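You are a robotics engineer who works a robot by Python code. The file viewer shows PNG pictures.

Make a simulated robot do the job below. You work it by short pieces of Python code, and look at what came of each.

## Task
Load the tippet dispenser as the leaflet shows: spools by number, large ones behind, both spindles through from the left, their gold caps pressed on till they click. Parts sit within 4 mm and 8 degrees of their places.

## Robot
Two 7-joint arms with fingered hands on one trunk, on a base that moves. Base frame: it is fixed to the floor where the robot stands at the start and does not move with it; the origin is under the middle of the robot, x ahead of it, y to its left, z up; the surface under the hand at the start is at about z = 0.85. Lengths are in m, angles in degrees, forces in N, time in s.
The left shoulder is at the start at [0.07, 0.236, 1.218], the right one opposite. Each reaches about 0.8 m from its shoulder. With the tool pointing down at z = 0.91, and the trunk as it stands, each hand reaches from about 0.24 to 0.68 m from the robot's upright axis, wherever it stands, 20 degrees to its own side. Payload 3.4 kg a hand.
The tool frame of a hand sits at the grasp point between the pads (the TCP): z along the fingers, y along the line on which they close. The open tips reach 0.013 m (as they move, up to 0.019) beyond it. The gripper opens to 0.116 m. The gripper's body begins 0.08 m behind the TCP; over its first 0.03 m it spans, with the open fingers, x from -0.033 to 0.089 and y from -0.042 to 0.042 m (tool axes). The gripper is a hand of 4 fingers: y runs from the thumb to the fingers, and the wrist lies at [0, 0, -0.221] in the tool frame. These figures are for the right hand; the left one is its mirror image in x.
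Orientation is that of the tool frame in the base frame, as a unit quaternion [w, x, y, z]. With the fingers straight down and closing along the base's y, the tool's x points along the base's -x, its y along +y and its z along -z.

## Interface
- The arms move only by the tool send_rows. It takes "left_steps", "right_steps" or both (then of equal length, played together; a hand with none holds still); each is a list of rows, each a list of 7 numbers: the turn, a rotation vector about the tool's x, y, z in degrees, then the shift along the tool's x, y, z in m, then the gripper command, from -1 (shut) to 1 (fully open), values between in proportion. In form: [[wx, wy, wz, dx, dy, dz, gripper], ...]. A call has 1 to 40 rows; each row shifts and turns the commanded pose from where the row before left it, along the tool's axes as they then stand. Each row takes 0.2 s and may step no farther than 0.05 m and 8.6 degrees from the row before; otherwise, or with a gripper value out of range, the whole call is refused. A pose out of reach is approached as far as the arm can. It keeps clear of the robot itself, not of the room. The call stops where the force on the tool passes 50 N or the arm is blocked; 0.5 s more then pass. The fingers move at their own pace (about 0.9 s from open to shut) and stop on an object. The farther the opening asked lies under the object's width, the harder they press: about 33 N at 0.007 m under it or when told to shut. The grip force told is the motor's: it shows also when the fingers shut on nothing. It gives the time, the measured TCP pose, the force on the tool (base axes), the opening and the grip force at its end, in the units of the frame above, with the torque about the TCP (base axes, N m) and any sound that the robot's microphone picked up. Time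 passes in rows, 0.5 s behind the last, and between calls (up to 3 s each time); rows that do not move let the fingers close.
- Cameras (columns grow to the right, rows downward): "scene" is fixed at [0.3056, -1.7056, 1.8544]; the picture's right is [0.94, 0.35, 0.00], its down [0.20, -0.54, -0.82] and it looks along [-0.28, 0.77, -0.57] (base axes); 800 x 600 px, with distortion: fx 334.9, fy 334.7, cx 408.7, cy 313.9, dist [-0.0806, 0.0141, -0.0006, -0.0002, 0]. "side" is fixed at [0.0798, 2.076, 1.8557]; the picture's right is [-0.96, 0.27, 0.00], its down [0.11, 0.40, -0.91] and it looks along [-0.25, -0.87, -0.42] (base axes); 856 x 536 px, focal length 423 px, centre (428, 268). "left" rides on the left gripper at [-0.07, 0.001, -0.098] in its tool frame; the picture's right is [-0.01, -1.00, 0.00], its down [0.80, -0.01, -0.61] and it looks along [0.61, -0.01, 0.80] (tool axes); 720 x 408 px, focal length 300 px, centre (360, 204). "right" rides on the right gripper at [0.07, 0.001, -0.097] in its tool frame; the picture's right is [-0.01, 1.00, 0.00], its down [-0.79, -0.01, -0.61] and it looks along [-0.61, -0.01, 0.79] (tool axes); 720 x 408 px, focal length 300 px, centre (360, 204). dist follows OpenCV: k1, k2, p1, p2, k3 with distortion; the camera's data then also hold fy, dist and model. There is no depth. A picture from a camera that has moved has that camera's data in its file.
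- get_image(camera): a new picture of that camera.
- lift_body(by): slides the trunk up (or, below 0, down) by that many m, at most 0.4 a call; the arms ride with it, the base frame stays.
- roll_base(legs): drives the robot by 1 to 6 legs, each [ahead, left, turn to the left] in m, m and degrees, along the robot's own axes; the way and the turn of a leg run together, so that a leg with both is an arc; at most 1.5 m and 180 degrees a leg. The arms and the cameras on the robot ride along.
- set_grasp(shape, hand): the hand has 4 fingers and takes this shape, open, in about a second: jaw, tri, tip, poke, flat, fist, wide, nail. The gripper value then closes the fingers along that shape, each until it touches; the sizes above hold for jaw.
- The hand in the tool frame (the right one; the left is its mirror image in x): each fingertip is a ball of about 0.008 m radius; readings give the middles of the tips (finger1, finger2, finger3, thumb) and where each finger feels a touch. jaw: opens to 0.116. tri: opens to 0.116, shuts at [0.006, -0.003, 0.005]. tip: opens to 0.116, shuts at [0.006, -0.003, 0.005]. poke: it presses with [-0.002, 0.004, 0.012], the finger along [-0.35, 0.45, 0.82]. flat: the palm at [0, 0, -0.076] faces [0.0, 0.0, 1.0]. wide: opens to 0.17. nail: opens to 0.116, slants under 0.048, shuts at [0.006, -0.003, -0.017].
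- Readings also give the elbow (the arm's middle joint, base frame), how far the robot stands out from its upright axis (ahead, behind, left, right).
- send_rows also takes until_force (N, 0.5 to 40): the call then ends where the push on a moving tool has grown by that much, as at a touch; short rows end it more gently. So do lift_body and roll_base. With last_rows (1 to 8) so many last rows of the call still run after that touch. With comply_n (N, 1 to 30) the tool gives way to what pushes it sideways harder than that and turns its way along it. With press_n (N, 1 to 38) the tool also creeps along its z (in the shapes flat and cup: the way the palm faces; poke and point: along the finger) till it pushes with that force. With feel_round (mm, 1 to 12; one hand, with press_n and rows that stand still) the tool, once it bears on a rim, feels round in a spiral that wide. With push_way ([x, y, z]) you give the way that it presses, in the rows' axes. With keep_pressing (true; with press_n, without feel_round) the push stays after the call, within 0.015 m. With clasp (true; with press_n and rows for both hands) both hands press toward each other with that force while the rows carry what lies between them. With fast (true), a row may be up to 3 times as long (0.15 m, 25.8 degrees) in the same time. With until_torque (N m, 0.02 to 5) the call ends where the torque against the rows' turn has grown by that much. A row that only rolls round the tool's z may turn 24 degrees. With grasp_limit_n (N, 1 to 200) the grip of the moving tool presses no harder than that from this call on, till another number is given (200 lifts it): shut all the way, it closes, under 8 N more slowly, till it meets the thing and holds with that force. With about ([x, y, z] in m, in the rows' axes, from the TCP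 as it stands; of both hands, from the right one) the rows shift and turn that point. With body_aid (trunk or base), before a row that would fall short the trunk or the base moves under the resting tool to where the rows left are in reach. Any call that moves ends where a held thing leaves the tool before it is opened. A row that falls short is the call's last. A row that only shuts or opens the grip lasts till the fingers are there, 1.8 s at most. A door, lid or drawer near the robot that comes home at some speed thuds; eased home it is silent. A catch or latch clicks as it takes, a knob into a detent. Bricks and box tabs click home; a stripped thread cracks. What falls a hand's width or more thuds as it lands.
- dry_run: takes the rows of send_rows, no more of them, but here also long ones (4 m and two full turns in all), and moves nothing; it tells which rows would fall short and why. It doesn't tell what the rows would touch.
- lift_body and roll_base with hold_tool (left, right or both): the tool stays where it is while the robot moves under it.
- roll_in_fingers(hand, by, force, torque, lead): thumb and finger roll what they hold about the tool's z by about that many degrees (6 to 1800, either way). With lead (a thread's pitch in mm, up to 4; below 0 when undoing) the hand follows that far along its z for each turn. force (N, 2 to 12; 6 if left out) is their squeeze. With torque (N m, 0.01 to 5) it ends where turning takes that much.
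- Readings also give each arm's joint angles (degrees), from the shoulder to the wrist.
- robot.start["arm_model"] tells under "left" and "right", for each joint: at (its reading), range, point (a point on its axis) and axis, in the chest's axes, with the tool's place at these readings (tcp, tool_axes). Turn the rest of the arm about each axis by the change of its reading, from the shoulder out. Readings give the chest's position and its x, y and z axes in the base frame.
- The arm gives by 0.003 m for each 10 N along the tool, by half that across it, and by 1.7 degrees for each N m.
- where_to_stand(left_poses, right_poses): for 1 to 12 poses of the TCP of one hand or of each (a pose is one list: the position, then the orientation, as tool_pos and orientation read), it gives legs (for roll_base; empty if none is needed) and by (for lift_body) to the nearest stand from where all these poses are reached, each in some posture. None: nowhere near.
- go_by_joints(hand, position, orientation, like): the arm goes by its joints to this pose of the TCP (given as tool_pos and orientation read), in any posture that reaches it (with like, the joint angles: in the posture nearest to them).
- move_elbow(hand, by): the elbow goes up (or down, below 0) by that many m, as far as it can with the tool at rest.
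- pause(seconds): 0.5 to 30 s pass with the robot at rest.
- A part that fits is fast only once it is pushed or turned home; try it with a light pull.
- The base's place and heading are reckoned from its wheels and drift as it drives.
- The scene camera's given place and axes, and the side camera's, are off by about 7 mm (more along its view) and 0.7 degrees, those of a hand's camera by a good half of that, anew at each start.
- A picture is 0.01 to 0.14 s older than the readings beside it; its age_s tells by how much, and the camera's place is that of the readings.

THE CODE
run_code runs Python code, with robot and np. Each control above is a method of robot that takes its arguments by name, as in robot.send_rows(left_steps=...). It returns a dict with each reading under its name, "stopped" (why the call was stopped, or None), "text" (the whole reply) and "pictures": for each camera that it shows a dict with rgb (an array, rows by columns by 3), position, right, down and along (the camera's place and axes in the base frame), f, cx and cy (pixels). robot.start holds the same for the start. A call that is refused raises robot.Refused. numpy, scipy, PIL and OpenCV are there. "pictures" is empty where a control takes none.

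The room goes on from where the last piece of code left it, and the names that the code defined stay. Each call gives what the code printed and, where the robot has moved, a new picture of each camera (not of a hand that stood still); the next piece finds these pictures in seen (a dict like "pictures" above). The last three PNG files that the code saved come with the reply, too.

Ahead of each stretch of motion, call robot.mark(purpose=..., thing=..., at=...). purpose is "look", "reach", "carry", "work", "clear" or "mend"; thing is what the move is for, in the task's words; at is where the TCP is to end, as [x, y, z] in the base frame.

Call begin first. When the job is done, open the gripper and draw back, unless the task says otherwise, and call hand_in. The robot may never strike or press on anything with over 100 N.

Request:
begin()

```text
The code runs in /workdir/runs/start0.
clock: 0.0
left_tool_pos: [0.4115, -0.0026, 1.1411]
left_orientation: [-0.001, 0.0, 1.0, 0.0]
left_force: [1.0, -0.4, -0.3]
left_torque: [0.02, -0.02, -0.03]
left_opening: 0.116
left_grip_force: 0.1
left_shape: jaw
left_fingertips: [[-0.0193, 0.0661, 0.0046], [0.0187, 0.0667, 0.005], [0.0191, -0.0662, 0.0055], [-0.0185, -0.0659, 0.0049]]
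left_joint angles: [112.3, 16.8, -89.0, 93.3, -68.1, 95.8, -12.2]
left_elbow: [0.3203, 0.2886, 1.323]
right_tool_pos: [0.2845, -0.3798, 1.1884]
right_orientation: [-0.001, 0.001, 1.0, 0.001]
right_force: [0.5, 0.2, 0.2]
right_torque: [0.0, 0.0, 0.0]
right_opening: 0.1159
right_grip_force: 0.0
right_shape: jaw
right_fingertips: [[0.0192, 0.066, 0.005], [-0.0198, 0.0656, 0.0044], [-0.0185, -0.0657, 0.0046], [0.0193, -0.0663, 0.0048]]
right_joint angles: [45.9, 111.7, -13.8, 124.5, -56.9, 107.5, 118.5]
right_elbow: [0.0207, -0.4918, 1.3021]
trunk travel left (down, up): [-0.725, 0.215]
robot x, y, heading: [-0.0008, 0.0033, 0.0]
stands out: [0.507, 0.263, 0.342, 0.568]
chest position: [0.0032, -0.0023, 1.2185]
chest axes: [[1.0, 0.0, -0.0019], [0.0, 1.0, 0.0014], [0.0019, -0.0014, 1.0]]
at 0 s; pictures: scene, right, left, side
```

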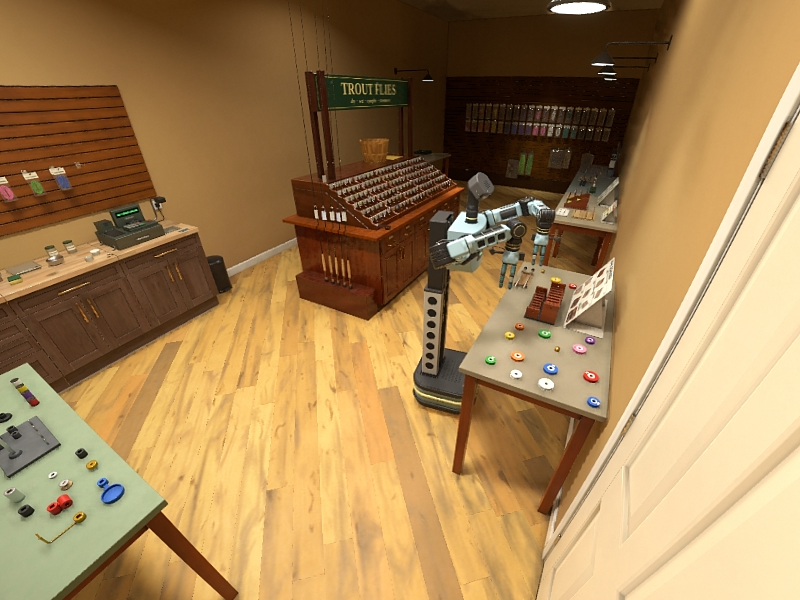

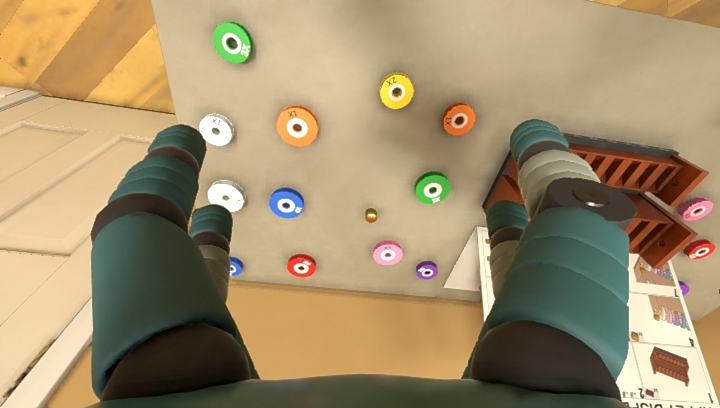

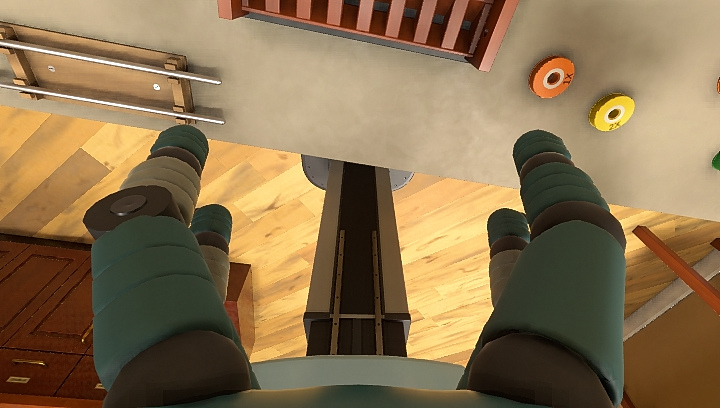

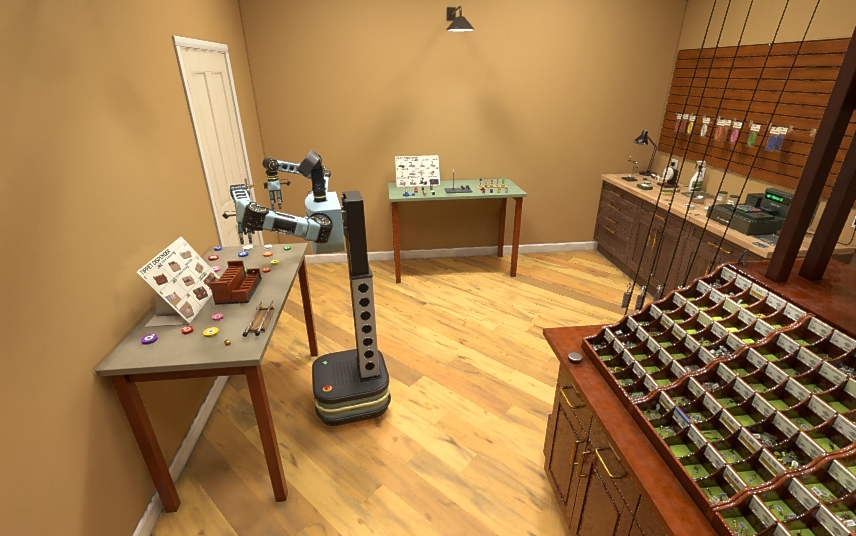

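```python
import numpy as np, cv2, json
from PIL import Image
S=robot.start
print(S.keys())
for k,p in S['pictures'].items():
    print(k,{a:(b if a!='rgb' else b.shape) for a,b in p.items()})
print(json.dumps(S['arm_model'],default=str)[:3000])
def crop(p,box,s,name):
    im=Image.fromarray(p['rgb'] if isinstance(p,dict) else p).crop(box)
    im=im.resize((int(im.width*s),int(im.height*s)),Image.LANCZOS); im.save(name)
crop(S['pictures']['scene'],(440,220,640,430),5,'a.png')
crop(S['pictures']['side'],(90,210,320,390),5,'b.png')
crop(S['pictures']['right'],(0,0,720,408),2,'c.png')
```

```text
dict_keys(['stopped', 'text', 'clock', 'left_tool_pos', 'left_orientation', 'left_force', 'left_torque', 'left_opening', 'left_grip_force', 'left_shape', 'left_fingertips', 'left_joint angles', 'left_elbow', 'right_tool_pos', 'right_orientation', 'right_force', 'right_torque', 'right_opening', 'right_grip_force', 'right_shape', 'right_fingertips', 'right_joint angles', 'right_elbow', 'trunk travel left (down, up)', 'robot x, y, heading', 'stands out', 'chest position', 'chest axes', 'pictures', 'arm_model'])
scene {'position': array([ 0.3056, -1.7056,  1.8544]), 'right': array([0.9384, 0.3456, 0.    ]), 'down': array([ 0.1978, -0.5371, -0.82  ]), 'along': array([-0.2834,  0.7695, -0.5723]), 'f': 334.9, 'cx': 408.7, 'cy': 313.9, 'fy': 334.7, 'dist': array([-0.0806,  0.0141, -0.0006, -0.0002,  0.    ]), 'model': 'radial', 'age_s': 0.033, 'rgb': (600, 800, 3)}
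right {'position': array([ 0.2156, -0.3804,  1.2852]), 'right': array([0.0104, 1.    , 0.0016]), 'down': array([ 0.7963, -0.0093,  0.6049]), 'along': array([ 0.6049, -0.0051, -0.7963]), 'f': 300.2, 'cx': 360.0, 'cy': 204.0, 'age_s': 0.051, 'rgb': (408, 720, 3)}
left {'position': array([ 0.4816, -0.0017,  1.239 ]), 'right': array([ 0.0094, -1.    ,  0.0011]), 'down': array([-0.7941, -0.0067,  0.6078]), 'along': array([-0.6077, -0.0066, -0.7941]), 'f': 300.2, 'cx': 360.0, 'cy': 204.0, 'age_s': 0.025, 'rgb': (408, 720, 3)}
side {'position': array([0.0798, 2.076 , 1.8557]), 'right': array([-0.9628,  0.2701,  0.    ]), 'down': array([ 0.1135,  0.4045, -0.9075]), 'along': array([-0.2451, -0.8737, -0.4201]), 'f': 423.1, 'cx': 428.0, 'cy': 268.0, 'age_s': 0.02, 'rgb': (536, 856, 3)}
{"left": {"at": [112.35, 16.82, -89.05, 93.34, -68.14, 95.84, -12.19], "range": [[-66.0, 170.0], [-23.0, 147.0], [-147.0, 147.0], [2.0, 144.0], [-164.0, 164.0], [-115.0, 115.0], [-172.0, 172.0]], "point": [[0.0677, 0.1708, 0.0], [0.0677, 0.2377, -0.0001], [0.1402, 0.2615, 0.0299], [0.3171, 0.2896, 0.1035], [0.3631, 0.2019, 0.1244], [0.4063, 0.0012, 0.1462], [0.4064, 0.001, 0.0912]], "axis": [[0.0, -1.0, 0.0014], [-0.382, 0.0013, 0.9241], [-0.8846, -0.2899, -0.3653], [0.3864, -0.0172, -0.9222], [-0.209, 0.9722, -0.1057], [0.9776, 0.2104, 0.0021], [-0.0028, 0.0034, 1.0]], "slides": [false, false, false, false, false, false, false], "tcp": [0.4069, 0.0005, -0.0752], "tool_axes": [[-1.0, 0.0008, -0.0028], [0.0008, 1.0, -0.0034], [0.0028, -0.0034, -1.0]]}, "right": {"at": [45.91, 111.74, -13.79, 124.55, -56.94, 107.5, 118.47], "range": [[-66.0, 170.0], [-23.0, 147.0], [-147.0, 147.0], [2.0, 144.0], [-164.0, 164.0], [-115.0, 115.0], [-172.0, 172.0]], "point": [[0.0677, -0.1675, 0.0004], [0.0677, -0.2344, 0.0005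], [0.0458, -0.3106, 0.0217], [0.0187, -0.4909, 0.0869], [0.1073, -0.4701, 0.1312], [0.2802, -0.3763, 0.1936], [0.2804, -0.3764, 0.1386]], "axis": [[0.0, -1.0, 0.0014], [-0.6944, -0.001, -0.7196], [-0.2666, -0.9285, 0.2585], [-0.4836, 0.3609, 0.7974], [0.8379, 0.4544, 0.3025], [-0.476, 0.8794, -0.0025], [0.0028, -0.0013, -1.0]], "slides": [false, false, false, false, false, false, false], "tcp": [0.2808, -0.3766, -0.0278], "tool_axes": [[-1.0, 0.0007, -0.0028], [0.0007, 1.0, -0.0013], [0.0028, -0.0013, -1.0]]}}
at 0 s; pictures: a.png, b.png, c.png
```

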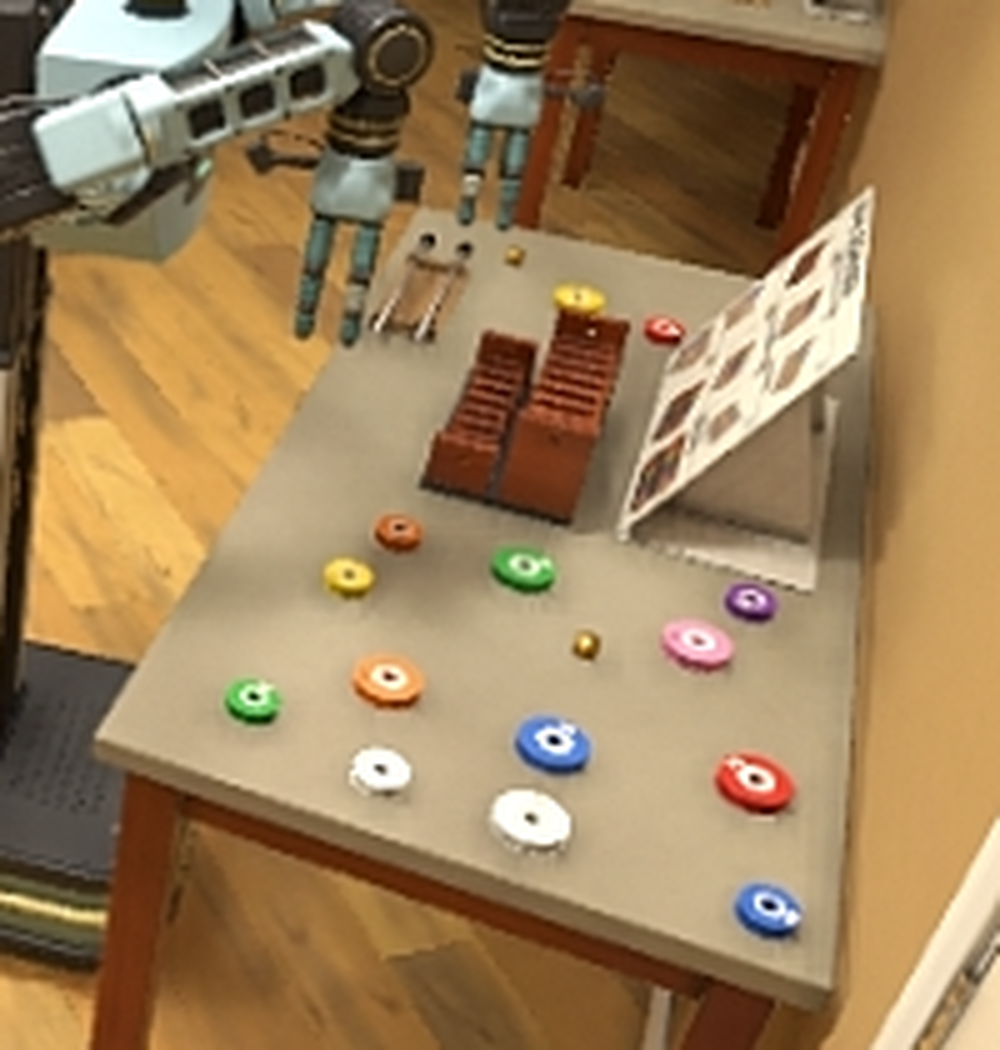

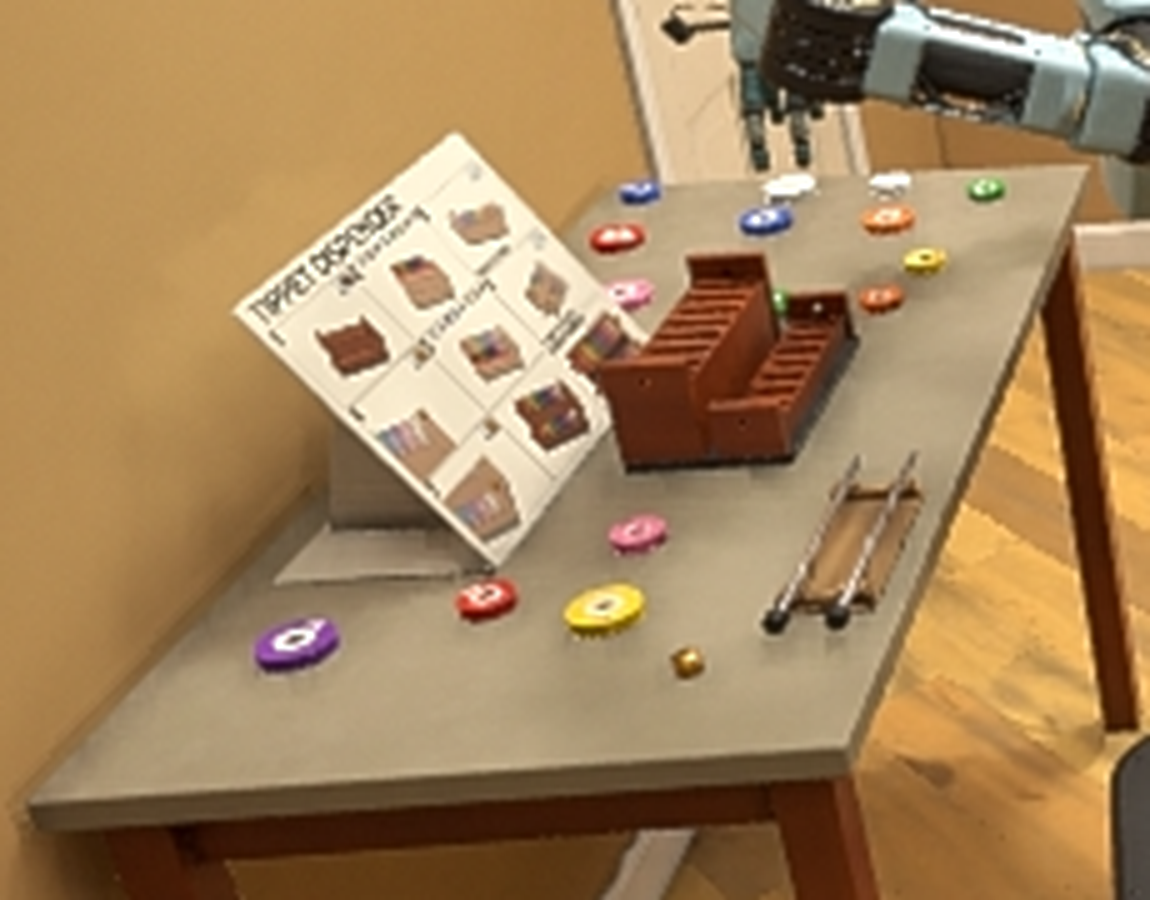

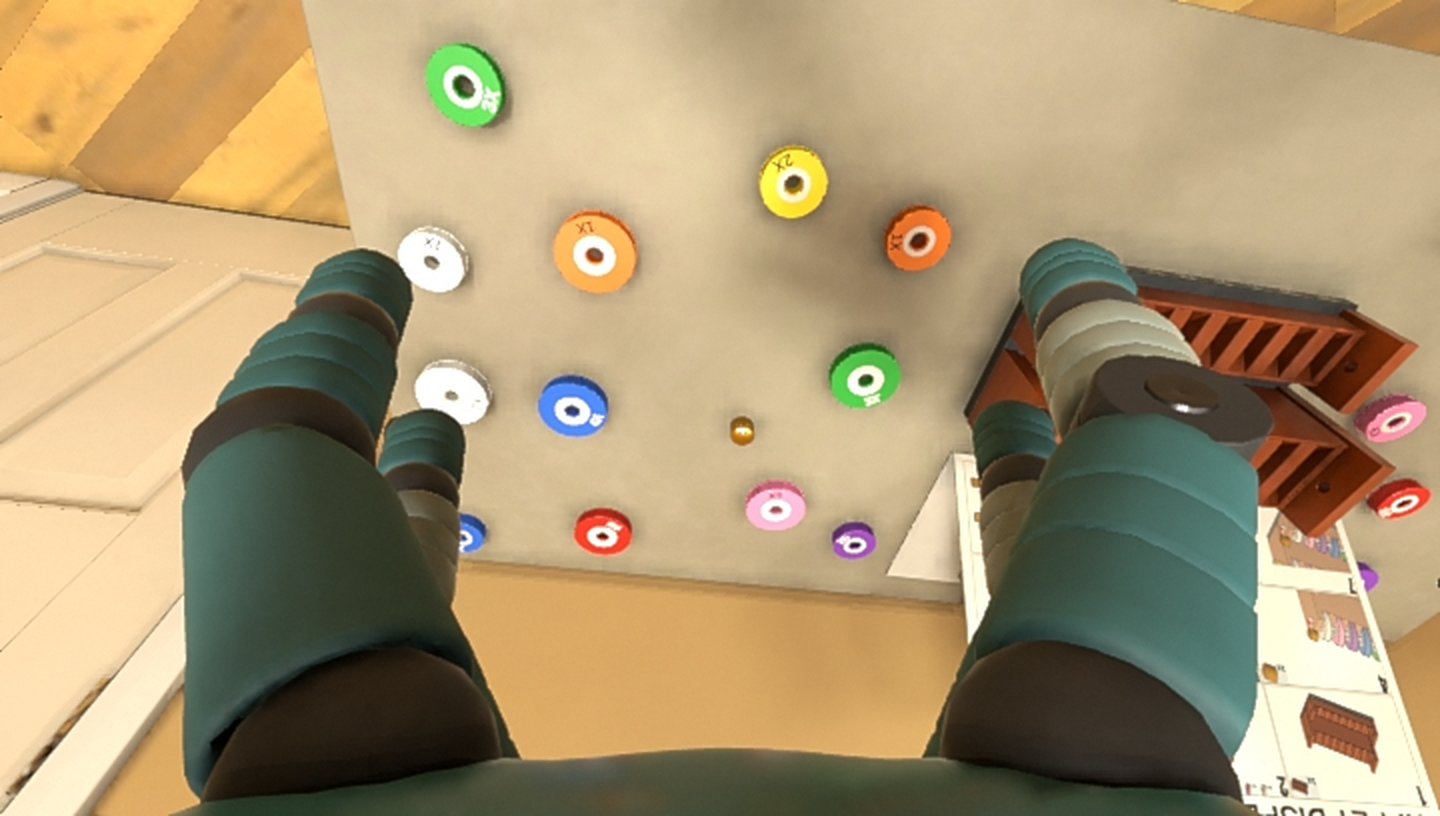

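```python
from scipy.spatial.transform import Rotation as Rot, Slerp
np.set_printoptions(precision=4,suppress=True,linewidth=160)
def camR(p): return np.array([p['right'],p['down'],p['along']],float)
def proj(p,X):
    X=np.asarray(X,float); c=(X-p['position'])@camR(p).T
    x=c[...,0]/c[...,2]; y=c[...,1]/c[...,2]
    if 'dist' in p:
        k1,k2,p1,p2,k3=p['dist']; r2=x*x+y*y; g=1+k1*r2+k2*r2*r2+k3*r2**3
        x,y=x*g+2*p1*x*y+p2*(r2+2*x*x), y*g+p1*(r2+2*y*y)+2*p2*x*y
    return np.stack([p['f']*x+p['cx'],p.get('fy',p['f'])*y+p['cy']],-1)
def ray(p,uv):
    uv=np.asarray(uv,float)
    x=(uv[...,0]-p['cx'])/p['f']; y=(uv[...,1]-p['cy'])/p.get('fy',p['f'])
    if 'dist' in p:
        k1,k2,p1,p2,k3=p['dist']; x0,y0=x.copy(),y.copy()
        for _ in range(20):
            r2=x*x+y*y; g=1+k1*r2+k2*r2*r2+k3*r2**3
            x=(x0-(2*p1*x*y+p2*(r2+2*x*x)))/g; y=(y0-(p1*(r2+2*y*y)+2*p2*x*y))/g
    d=np.stack([x,y,np.ones_like(x)],-1)@camR(p)
    return d/np.linalg.norm(d,axis=-1,keepdims=True)
def onz(p,uv,z):
    d=ray(p,uv); t=(z-p['position'][2])/d[...,2]
    return p['position']+d*t[...,None]
def tri(obs):
    A=np.zeros((3,3)); b=np.zeros(3)
    for p,uv in obs:
        d=ray(p,uv); M=np.eye(3)-np.outer(d,d); A+=M; b+=M@p['position']
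    X=np.linalg.solve(A,b)
    return X,[np.round(proj(p,X)-uv,1) for p,uv in obs]
def ortho(p,z,x0,x1,y0,y1,res,name=None,grid=0.05):
    xs=np.arange(x1,x0,-res); ys=np.arange(y1,y0,-res)
    Y,X=np.meshgrid(ys,xs); P=np.stack([X,Y,np.full_like(X,z)],-1)
    uv=proj(p,P).astype(np.float32)-0.5
    im=cv2.remap(p['rgb'],uv[...,0],uv[...,1],cv2.INTER_CUBIC)
    im[((P-p['position'])@p['along'])<0.01]=0
    if grid:
        for x in np.arange(np.ceil(x0/grid)*grid,x1,grid):
            r=int(round((x1-x)/res)); cv2.putText(im,'%.2f'%x,(0,r),0,0.4,(0,0,255),1)
            for y in np.arange(np.ceil(y0/grid)*grid,y1,grid):
                c=int(round((y1-y)/res)); cv2.drawMarker(im,(c,r),(0,0,255),cv2.MARKER_CROSS,5,1)
        for y in np.arange(np.ceil(y0/grid)*grid,y1,grid):
            c=int(round((y1-y)/res)); cv2.putText(im,'%.2f'%y,(c-15,12),0,0.4,(0,0,255),1)
    if name: Image.fromarray(im).save(name)
    return im
P0=S['pictures']
ortho(P0['right'],0.86,0.15,0.95,-0.8,0.65,0.001,'a.png')
ortho(P0['scene'],0.86,0.15,0.95,-0.8,0.65,0.001,'b.png')
ortho(P0['side'],0.86,0.15,0.95,-0.8,0.65,0.001,'c.png')
print(tri([(P0['right'],(459.5,120)),(P0['left'],(554,77.5))]))
print(tri([(P0['right'],(397,92)),(P0['left'],(614,114))]))
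print(tri([(P0['right'],(397,92)),(P0['scene'],(440+349/5,220+575/5))]))
```

```text
(array([ 0.3853, -0.2358,  0.8608]), [array([-0.1,  0.1]), array([-0.1,  0.1])])
(array([ 0.3427, -0.3299,  0.8632]), [array([ 0.2, -0.4]), array([ 0.6, -0.4])])
(array([ 0.3399, -0.3298,  0.8373]), [array([-1.4, -8. ]), array([ 2.3, -0.4])])
at 0 s; pictures: a.png, b.png, c.png
```

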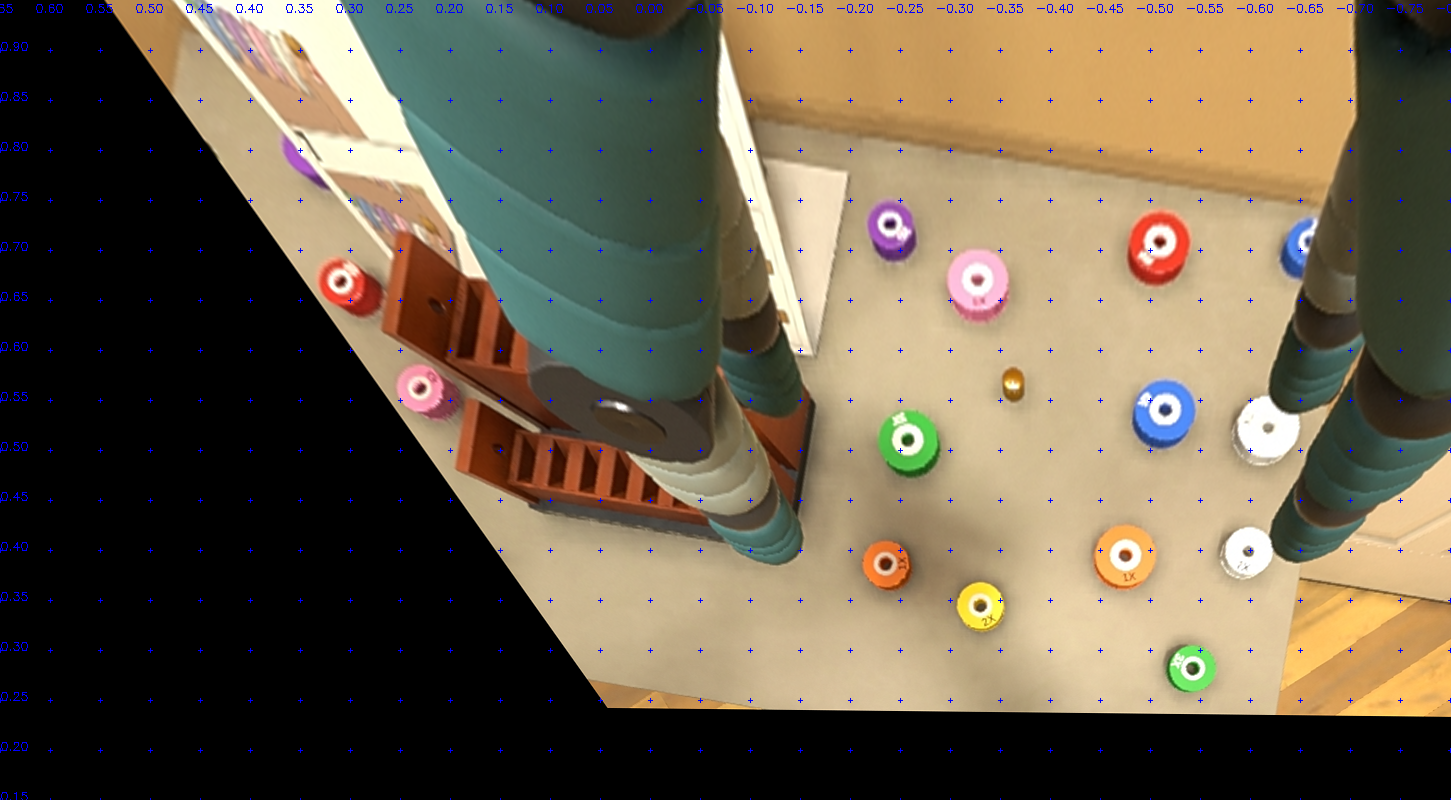

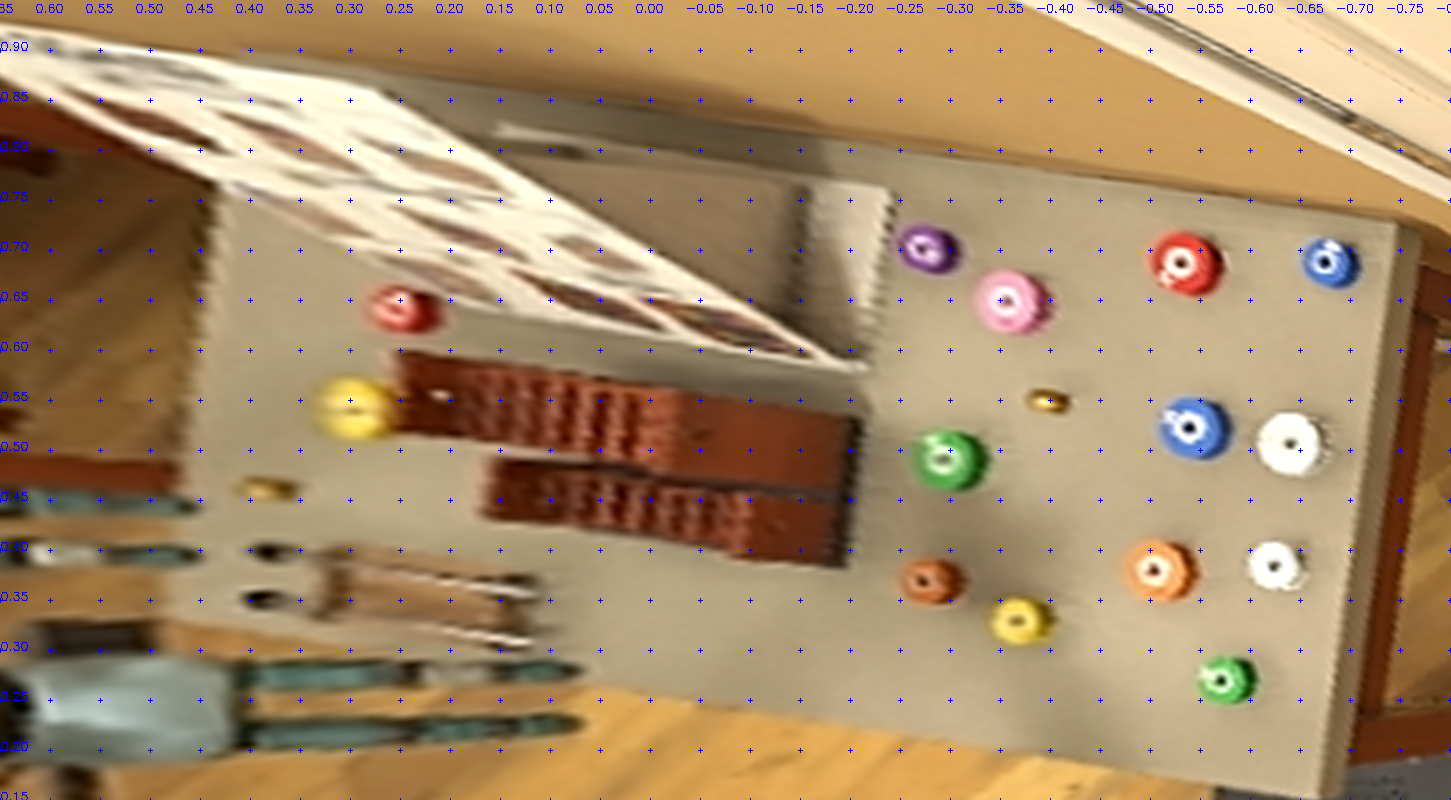

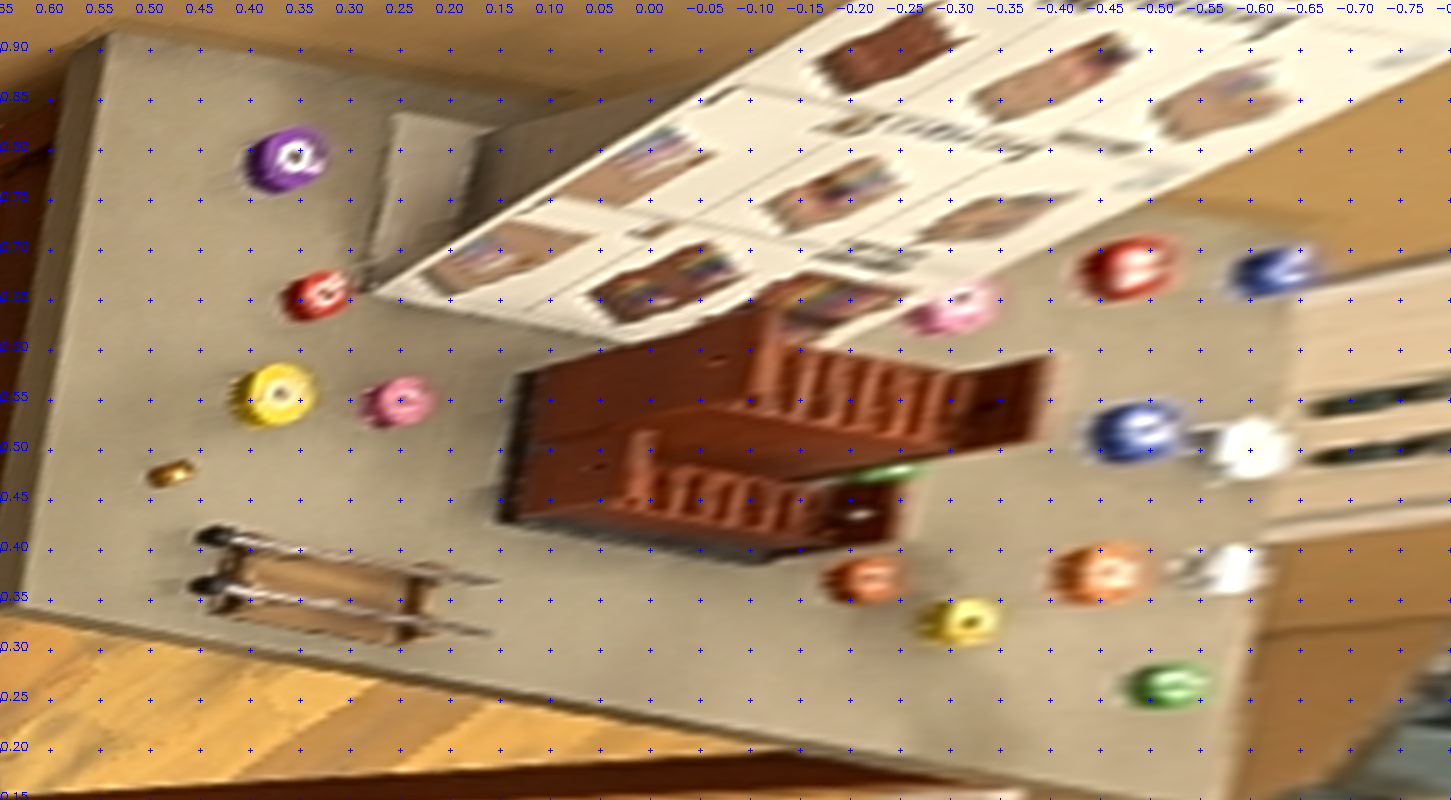

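```python
crop(P0['left'],(0,0,720,200),2.2,'a.png')
src=np.float32([[90+235/5,210+313/5],[90+457/5,210+131/5],[90+690/5,210+385/5],[90+495/5,210+571/5]])-0.5
H=cv2.getPerspectiveTransform(src,np.float32([[0,0],[1000,0],[1000,900],[0,900]]))
ims=[robot.get_image(camera='side') for _ in range(1)]
print(ims[0].keys())
Image.fromarray(cv2.warpPerspective(P0['side']['rgb'],H,(1000,900),flags=cv2.INTER_CUBIC)).save('b.png')
crop(np.rot90(P0['right']['rgb'],2).copy(),(0,0,280,300),4,'c.png')
```

```text
dict_keys(['stopped', 'text', 'taken', 'pictures'])
at 0 s; pictures: a.png, b.png, c.png
```

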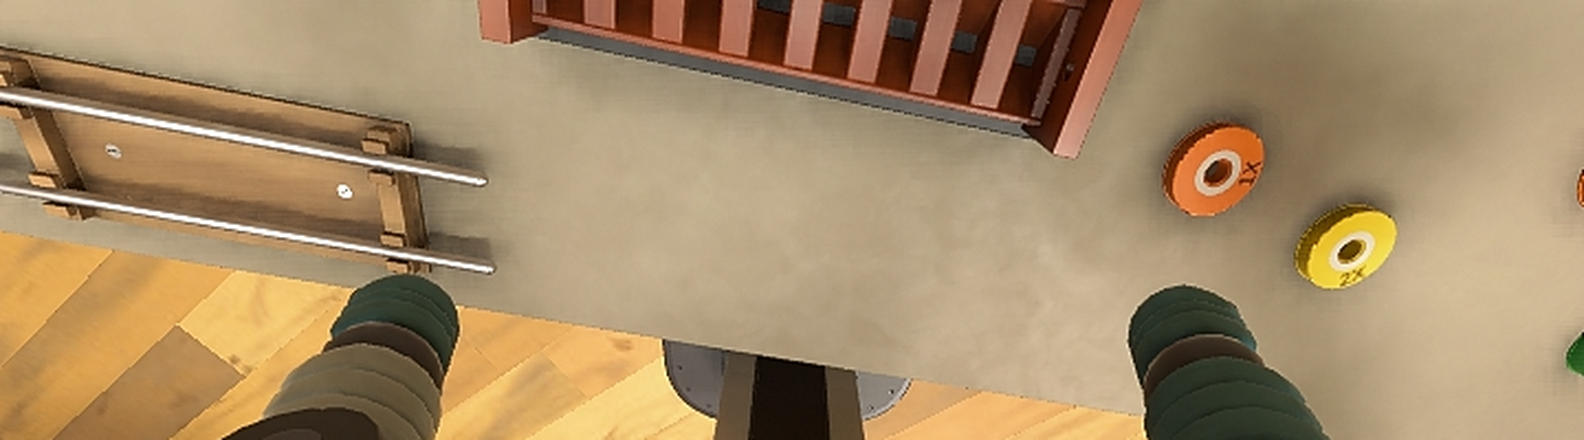

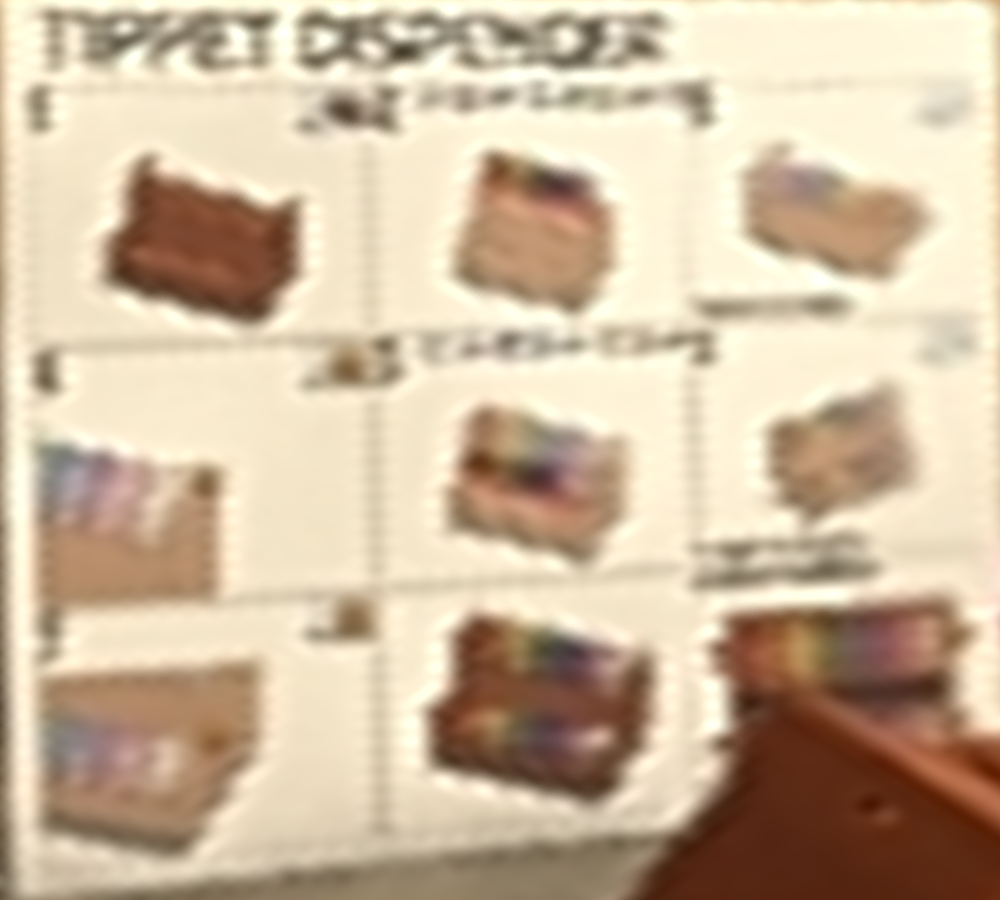

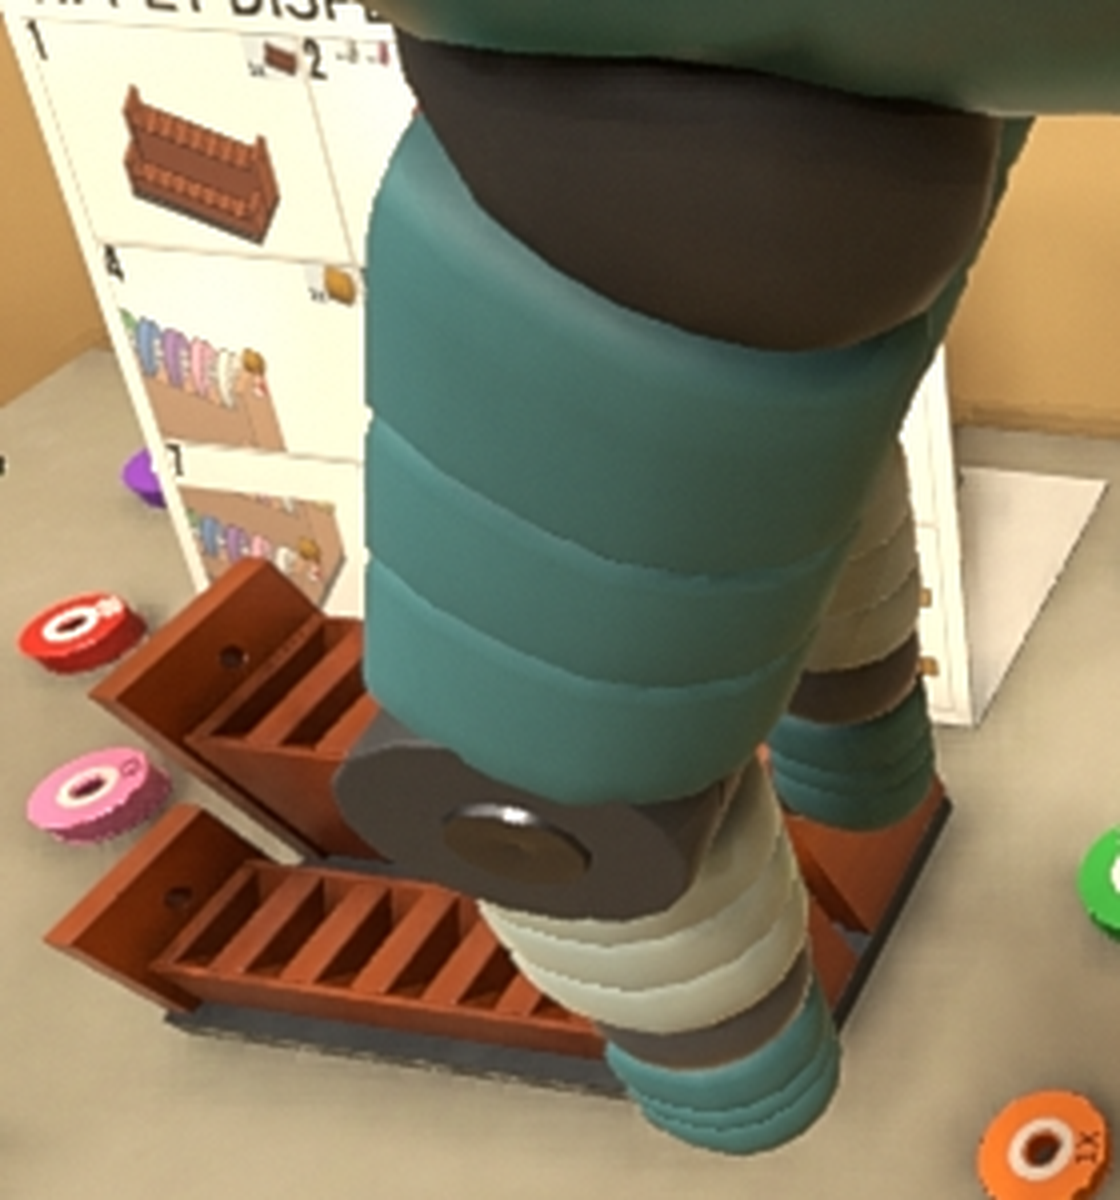

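```python
from scipy.optimize import least_squares
from scipy.interpolate import CubicSpline, PchipInterpolator
AM=S['arm_model']
def q2R(q): return Rot.from_quat([q[1],q[2],q[3],q[0]]).as_matrix()
def R2q(R):
    x,y,z,w=Rot.from_matrix(R).as_quat(); return [float(w),float(x),float(y),float(z)]
def rv(v): return Rot.from_rotvec(np.radians(v)).as_matrix()
def Rz(a): return rv([0,0,a])
def Ry(a): return rv([0,a,0])
def Rx(a): return rv([a,0,0])
def rod(ax,a):
    K=np.array([[0,-ax[2],ax[1]],[ax[2],0,-ax[0]],[-ax[1],ax[0],0]])
    return np.eye(3)+np.sin(a)*K+(1-np.cos(a))*K@K
MOD={}
for h in ('left','right'):
    m=AM[h]; ax=np.array(m['axis']); ax/=np.linalg.norm(ax,axis=1,keepdims=True)
    U,_,Vt=np.linalg.svd(np.array(m['tool_axes']).T)
    MOD[h]=dict(at=np.array(m['at']),ax=ax,pt=np.array(m['point']),tcp=np.array(m['tcp']),R=U@Vt,rng=np.array(m['range']))
def fk(h,q,full=False):
    m=MOD[h]; R=np.eye(3); t=np.zeros(3); pts=[]; axs=[]
    for i in range(7):
        pts.append(R@m['pt'][i]+t); axs.append(R@m['ax'][i])
        Ri=rod(m['ax'][i],np.radians(q[i]-m['at'][i])); ti=m['pt'][i]-Ri@m['pt'][i]
        t=R@ti+t; R=R@Ri
    p=R@m['tcp']+t; Rt=R@m['R']
    return (p,Rt,np.array(pts),np.array(axs)) if full else (p,Rt)
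ST=dict(S)
def upd(r):
    for k,v in r.items():
        if k not in('pictures',): ST[k]=v
    return r
def chest(): return np.array(ST['chest position']),np.array(ST['chest axes']).T
def pose(h): return np.array(ST[h+'_tool_pos']),q2R(ST[h+'_orientation'])
def ik(h,p,R,q0,ch=None,it=60,wc=0.15):
    c,C=ch if ch is not None else chest()
    p=C.T@(p-c); R=C.T@R; q=np.array(q0,float); lo,hi=MOD[h]['rng'].T; mid=(lo+hi)/2; half=(hi-lo)/2
    for k in range(it):
        pp,RR,pts,axs=fk(h,q,True)
        e=np.r_[p-pp,0.25*Rot.from_matrix(R@RR.T).as_rotvec()]
        J=np.r_[np.cross(axs,pp-pts).T,0.25*axs.T]
        Jp=J.T@np.linalg.inv(J@J.T+1e-4*np.eye(6))
        u=(q-mid)/half
        dq=Jp@e+(np.eye(7)-Jp@J)@(-wc*u**5*(k<it-8))
        n=np.abs(dq).max()
        if n>0.3: dq*=0.3/n
        q=np.clip(q+np.degrees(dq),lo+1,hi-1)
    pp,RR=fk(h,q)
    return q,np.linalg.norm(p-pp),np.degrees(np.linalg.norm(Rot.from_matrix(R@RR.T).as_rotvec()))
for h in('left','right'):
    p,R,pts,axs=fk(h,ST[h+'_joint angles'],True); c,C=chest(); print(C@p+c,pose(h)[0]); print(pts)
RD=np.diag([-1.,1,-1])
def g_of(w): return float(np.clip(w/0.116*2-1,-1,1))
def rows_from(poses):
    rows=[]
    for (p0,R0,_),(p1,R1,g) in zip(poses[:-1],poses[1:]):
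        w=np.degrees(Rot.from_matrix(R0.T@R1).as_rotvec()); d=R0.T@(p1-p0)
        rows.append([float(x) for x in np.r_[w,d,g]])
    return rows
def path(wps,vmax=0.04,wmax=7.5,n=None,ease=True):
    # wps: list of (p,R,g); smooth curve through them, sampled to row limits
    Ps=np.array([w[0] for w in wps]); Rs=Rot.from_matrix(np.array([w[1] for w in wps])); G=np.array([w[2] for w in wps])
    seg=[max(np.linalg.norm(Ps[i+1]-Ps[i])/vmax,np.degrees((Rs[i].inv()*Rs[i+1]).magnitude())/wmax,0.3) for i in range(len(wps)-1)]
    s=np.r_[0,np.cumsum(seg)]
    fp=PchipInterpolator(s,Ps); fr=Slerp(s,Rs)
    ss=np.linspace(0,s[-1],600); PP=fp(ss); RR=fr(ss)
    c=np.maximum(np.linalg.norm(np.diff(PP,axis=0),axis=1)/vmax,np.degrees((RR[:-1].inv()*RR[1:]).magnitude())/wmax)+1e-9
    c=np.r_[0,np.cumsum(c)]; T=c[-1]
    k=2.0 if ease else 0
    N=n or int(np.ceil(T+k))
    v=np.ones(N)
    if ease and N>=3:
        v[0]=0.55; v[-1]=0.35
        if N>=5: v[-2]=0.7
    u=np.r_[0,np.cumsum(v)]/v.sum()*T
    si=np.clip(np.interp(u,c,ss),0,s[-1])
    return [(fp(x),fr(x).as_matrix(),float(np.interp(x,s,G))) for x in si]
RL=Ry(-68)@RD
pL=np.array([0.50,0.06,1.15])
print(RL, 'cam',pL+RL@[-0.07,0,-0.098], RL@[0.61,0,0.8])
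print(ik('left',pL,RL,ST['left_joint angles']))
ps=path([(*pose('left'),1),(pL,RL,1)])
print(len(ps)); print(robot.dry_run(left_steps=rows_from(ps))['text'])
print('leaflet',[onz(P0['side'],(90+495/5,210+571/5),0.85), onz(P0['right'],(720-972/4,408-722/4),0.85)])
print(tri([(P0['side'],(90+457/5,210+131/5)),(P0['scene'],(440+858/5,220+355/5))]))
print(tri([(P0['side'],(90+235/5,210+313/5)),(P0['scene'],(440+873/5,220+186/5))]))
```

```text
[ 0.4098 -0.0021  1.1425] [ 0.4115 -0.0026  1.1411]
[[ 0.0677  0.1708  0.    ]
 [ 0.0677  0.2377 -0.0001]
 [ 0.1402  0.2615  0.0298]
 [ 0.3172  0.2895  0.1033]
 [ 0.3632  0.2018  0.1243]
 [ 0.4064  0.0011  0.1462]
 [ 0.4065  0.0008  0.0912]]
[ 0.284  -0.3788  1.1896] [ 0.2845 -0.3798  1.1884]
[[ 0.0677 -0.1675  0.0004]
 [ 0.0677 -0.2344  0.0005]
 [ 0.0458 -0.3106  0.0217]
 [ 0.0188 -0.491   0.0868]
 [ 0.1075 -0.4702  0.1311]
 [ 0.2804 -0.3765  0.1936]
 [ 0.2806 -0.3765  0.1386]]
[[-0.3746  0.      0.9272]
 [ 0.      1.      0.    ]
 [-0.9272  0.     -0.3746]] cam [0.4354 0.06   1.2516] [ 0.5132  0.     -0.8653]
(array([ 123.9595,   28.0783, -114.7118,  132.806 , -139.7937,   84.5989,   24.2298]), np.float64(2.5626980138831173e-16), np.float64(3.074200872234671e-14))
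13
every row is in reach
left fingertips at the last pose, as now bent (base frame): [[0.51, 0.127, 1.167], [0.496, 0.127, 1.131], [0.496, -0.005, 1.132], [0.51, -0.005, 1.167]]
leaflet [array([0.6636, 0.2669, 0.85  ]), array([ 0.606 , -0.1571,  0.85  ])]
(array([ 0.7348, -0.1986,  1.0991]), [array([1. , 0.4]), array([ 1.1, -0.4])])
(array([0.8077, 0.2235, 1.0957]), [array([2.1, 0.9]), array([ 1.5, -0.7])])
at 0 s; pictures: scene, side
```

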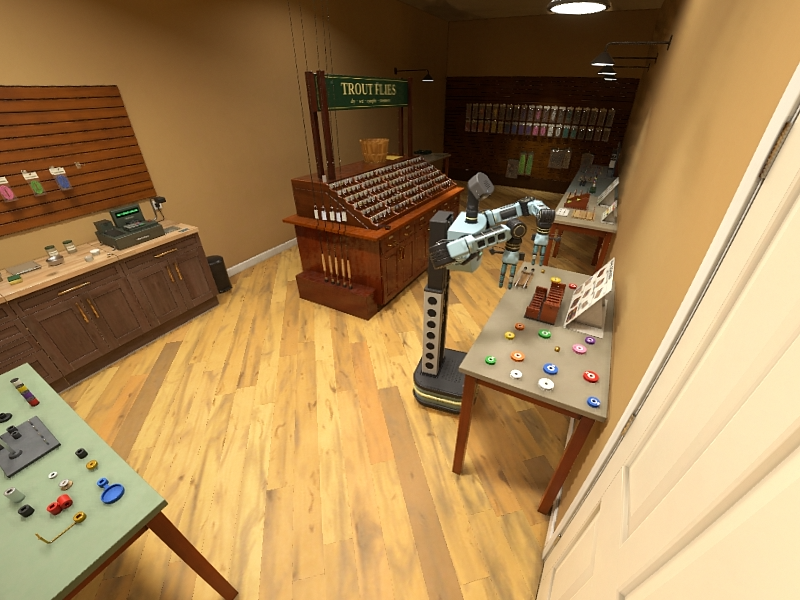

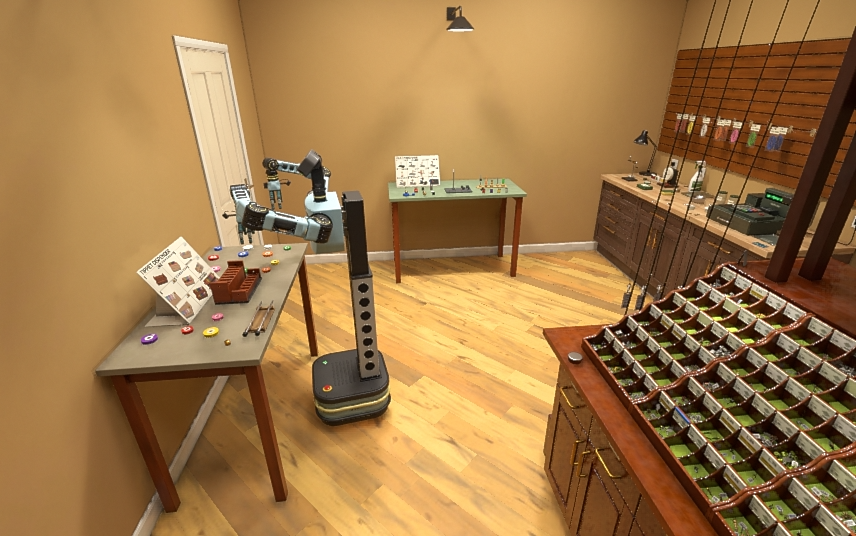

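```python
import pickle,os
CMD={h:(pose(h)[0].copy(),pose(h)[1].copy(),1.0) for h in('left','right')}
PIC={'R0':P0['right'],'L0':P0['left']}
def show(r,h):
    p,R=pose(h); pc,Rc,g=CMD[h]
    print(h,'t',ST['clock'],'stopped',r['stopped'],'pos',p,'err mm',np.round((p-pc)*1e3,1),'deg',np.round(np.degrees(Rot.from_matrix(R@Rc.T).as_rotvec()),1),'F',ST[h+'_force'],'open',ST[h+'_opening'],'grip',ST[h+'_grip_force'],'q',ST[h+'_joint angles'])
    for l in r['text'].split('\n'):
        if any(w in l.lower() for w in('sound','touch','heard','click','thud','short','left the')): print('   >',l)
def send(left=None,right=None,**kw):
    a={}
    if left is not None: a['left_steps']=rows_from(left)
    if right is not None: a['right_steps']=rows_from(right)
    if len(a)==2:
        n=max(len(v) for v in a.values())
        for k in a: a[k]+= [[0,0,0,0,0,0,a[k][-1][6]]]*(n-len(a[k]))
    r=upd(robot.send_rows(**a,**kw))
    for h,ps in(('left',left),('right',right)):
        if ps is None: continue
        CMD[h]=ps[-1]; show(r,h)
        if r['stopped'] or kw.get('press_n') or kw.get('comply_n'): CMD[h]=(*pose(h),ps[-1][2])
    return r
YAW=-7.5
R1=Rz(-4)@Ry(-27)@RD; p1=np.array([0.425,-0.012,1.09])
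R2=Rz(YAW)@Ry(-75)@RD; p2=np.array([0.547,-0.025,1.11])
robot.mark(purpose='look',thing='tippet dispenser and leaflet',at=p2.tolist())
r=send(left=path([CMD['left'],(p1,R1,1)])); print(r['text']); PIC['L1']=r['pictures']['left']
r=send(left=path([CMD['left'],(p2,R2,1)])); PIC['L2']=r['pictures']['left']
crop(PIC['L1'],(100,0,620,260),3,'a.png'); crop(PIC['L2'],(130,0,590,320),3.4,'b.png')
```

```text
left t 2.4 stopped None pos [ 0.4249 -0.0101  1.0913] err mm [-0.1  1.9  1.3] deg [-0.1  0.2 -0.1] F [0.2, -0.1, 0.1] open 0.116 grip 0.0 q [114.5, 19.7, -97.3, 116.5, -96.0, 81.8, 3.7]
clock: 2.4
left_tool_pos: [0.4249, -0.0101, 1.0913]
left_orientation: [0.232, 0.035, 0.972, -0.009]
left_force: [0.2, -0.1, 0.1]
left_torque: [0.02, -0.04, 0.0]
left_opening: 0.116
left_grip_force: 0.0
left_shape: jaw
left_fingertips: [[-0.0193, 0.0661, 0.0046], [0.0187, 0.0667, 0.005], [0.0191, -0.0662, 0.0055], [-0.0185, -0.0659, 0.0049]]
left_joint angles: [114.5, 19.7, -97.3, 116.5, -96.0, 81.8, 3.7]
left_elbow: [0.3139, 0.3, 1.3247]
right_tool_pos: [0.2842, -0.3794, 1.1887]
right_orientation: [-0.001, 0.001, 1.0, 0.001]
right_force: [0.2, 0.2, 0.1]
right_torque: [-0.01, 0.01, -0.01]
right_opening: 0.1159
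right_grip_force: 0.1
right_shape: jaw
right_fingertips: [[0.0192, 0.066, 0.005], [-0.0198, 0.0656, 0.0044], [-0.0185, -0.0657, 0.0046], [0.0193, -0.0663, 0.0048]]
right_joint angles: [45.8, 111.7, -13.6, 124.5, -56.8, 107.6, 118.5]
right_elbow: [0.0207, -0.4918, 1.3021]
left joints allow a turn about the tool's z of: [170.0, -170.0]
trunk travel left (down, up): [-0.725, 0.215]
robot x, y, heading: [-0.0008, 0.0033, 0.0]
stands out: [0.459, 0.263, 0.355, 0.568]
chest position: [0.0031, -0.0023, 1.2185]
chest axes: [[1.0, 0.0, -0.0018], [0.0, 1.0, 0.0013], [0.0018, -0.0013, 1.0]]
Traceback (most recent call last):
  File "code5", line 27, in <module>
    r=send(left=path([CMD['left'],(p1,R1,1)])); print(r['text']); PIC['L1']=r['pictures']['left']
                                                                            ~~~~~~~~~~~~~^^^^^^^^
KeyError: 'left'
at 2 s; pictures: scene, left, side
```

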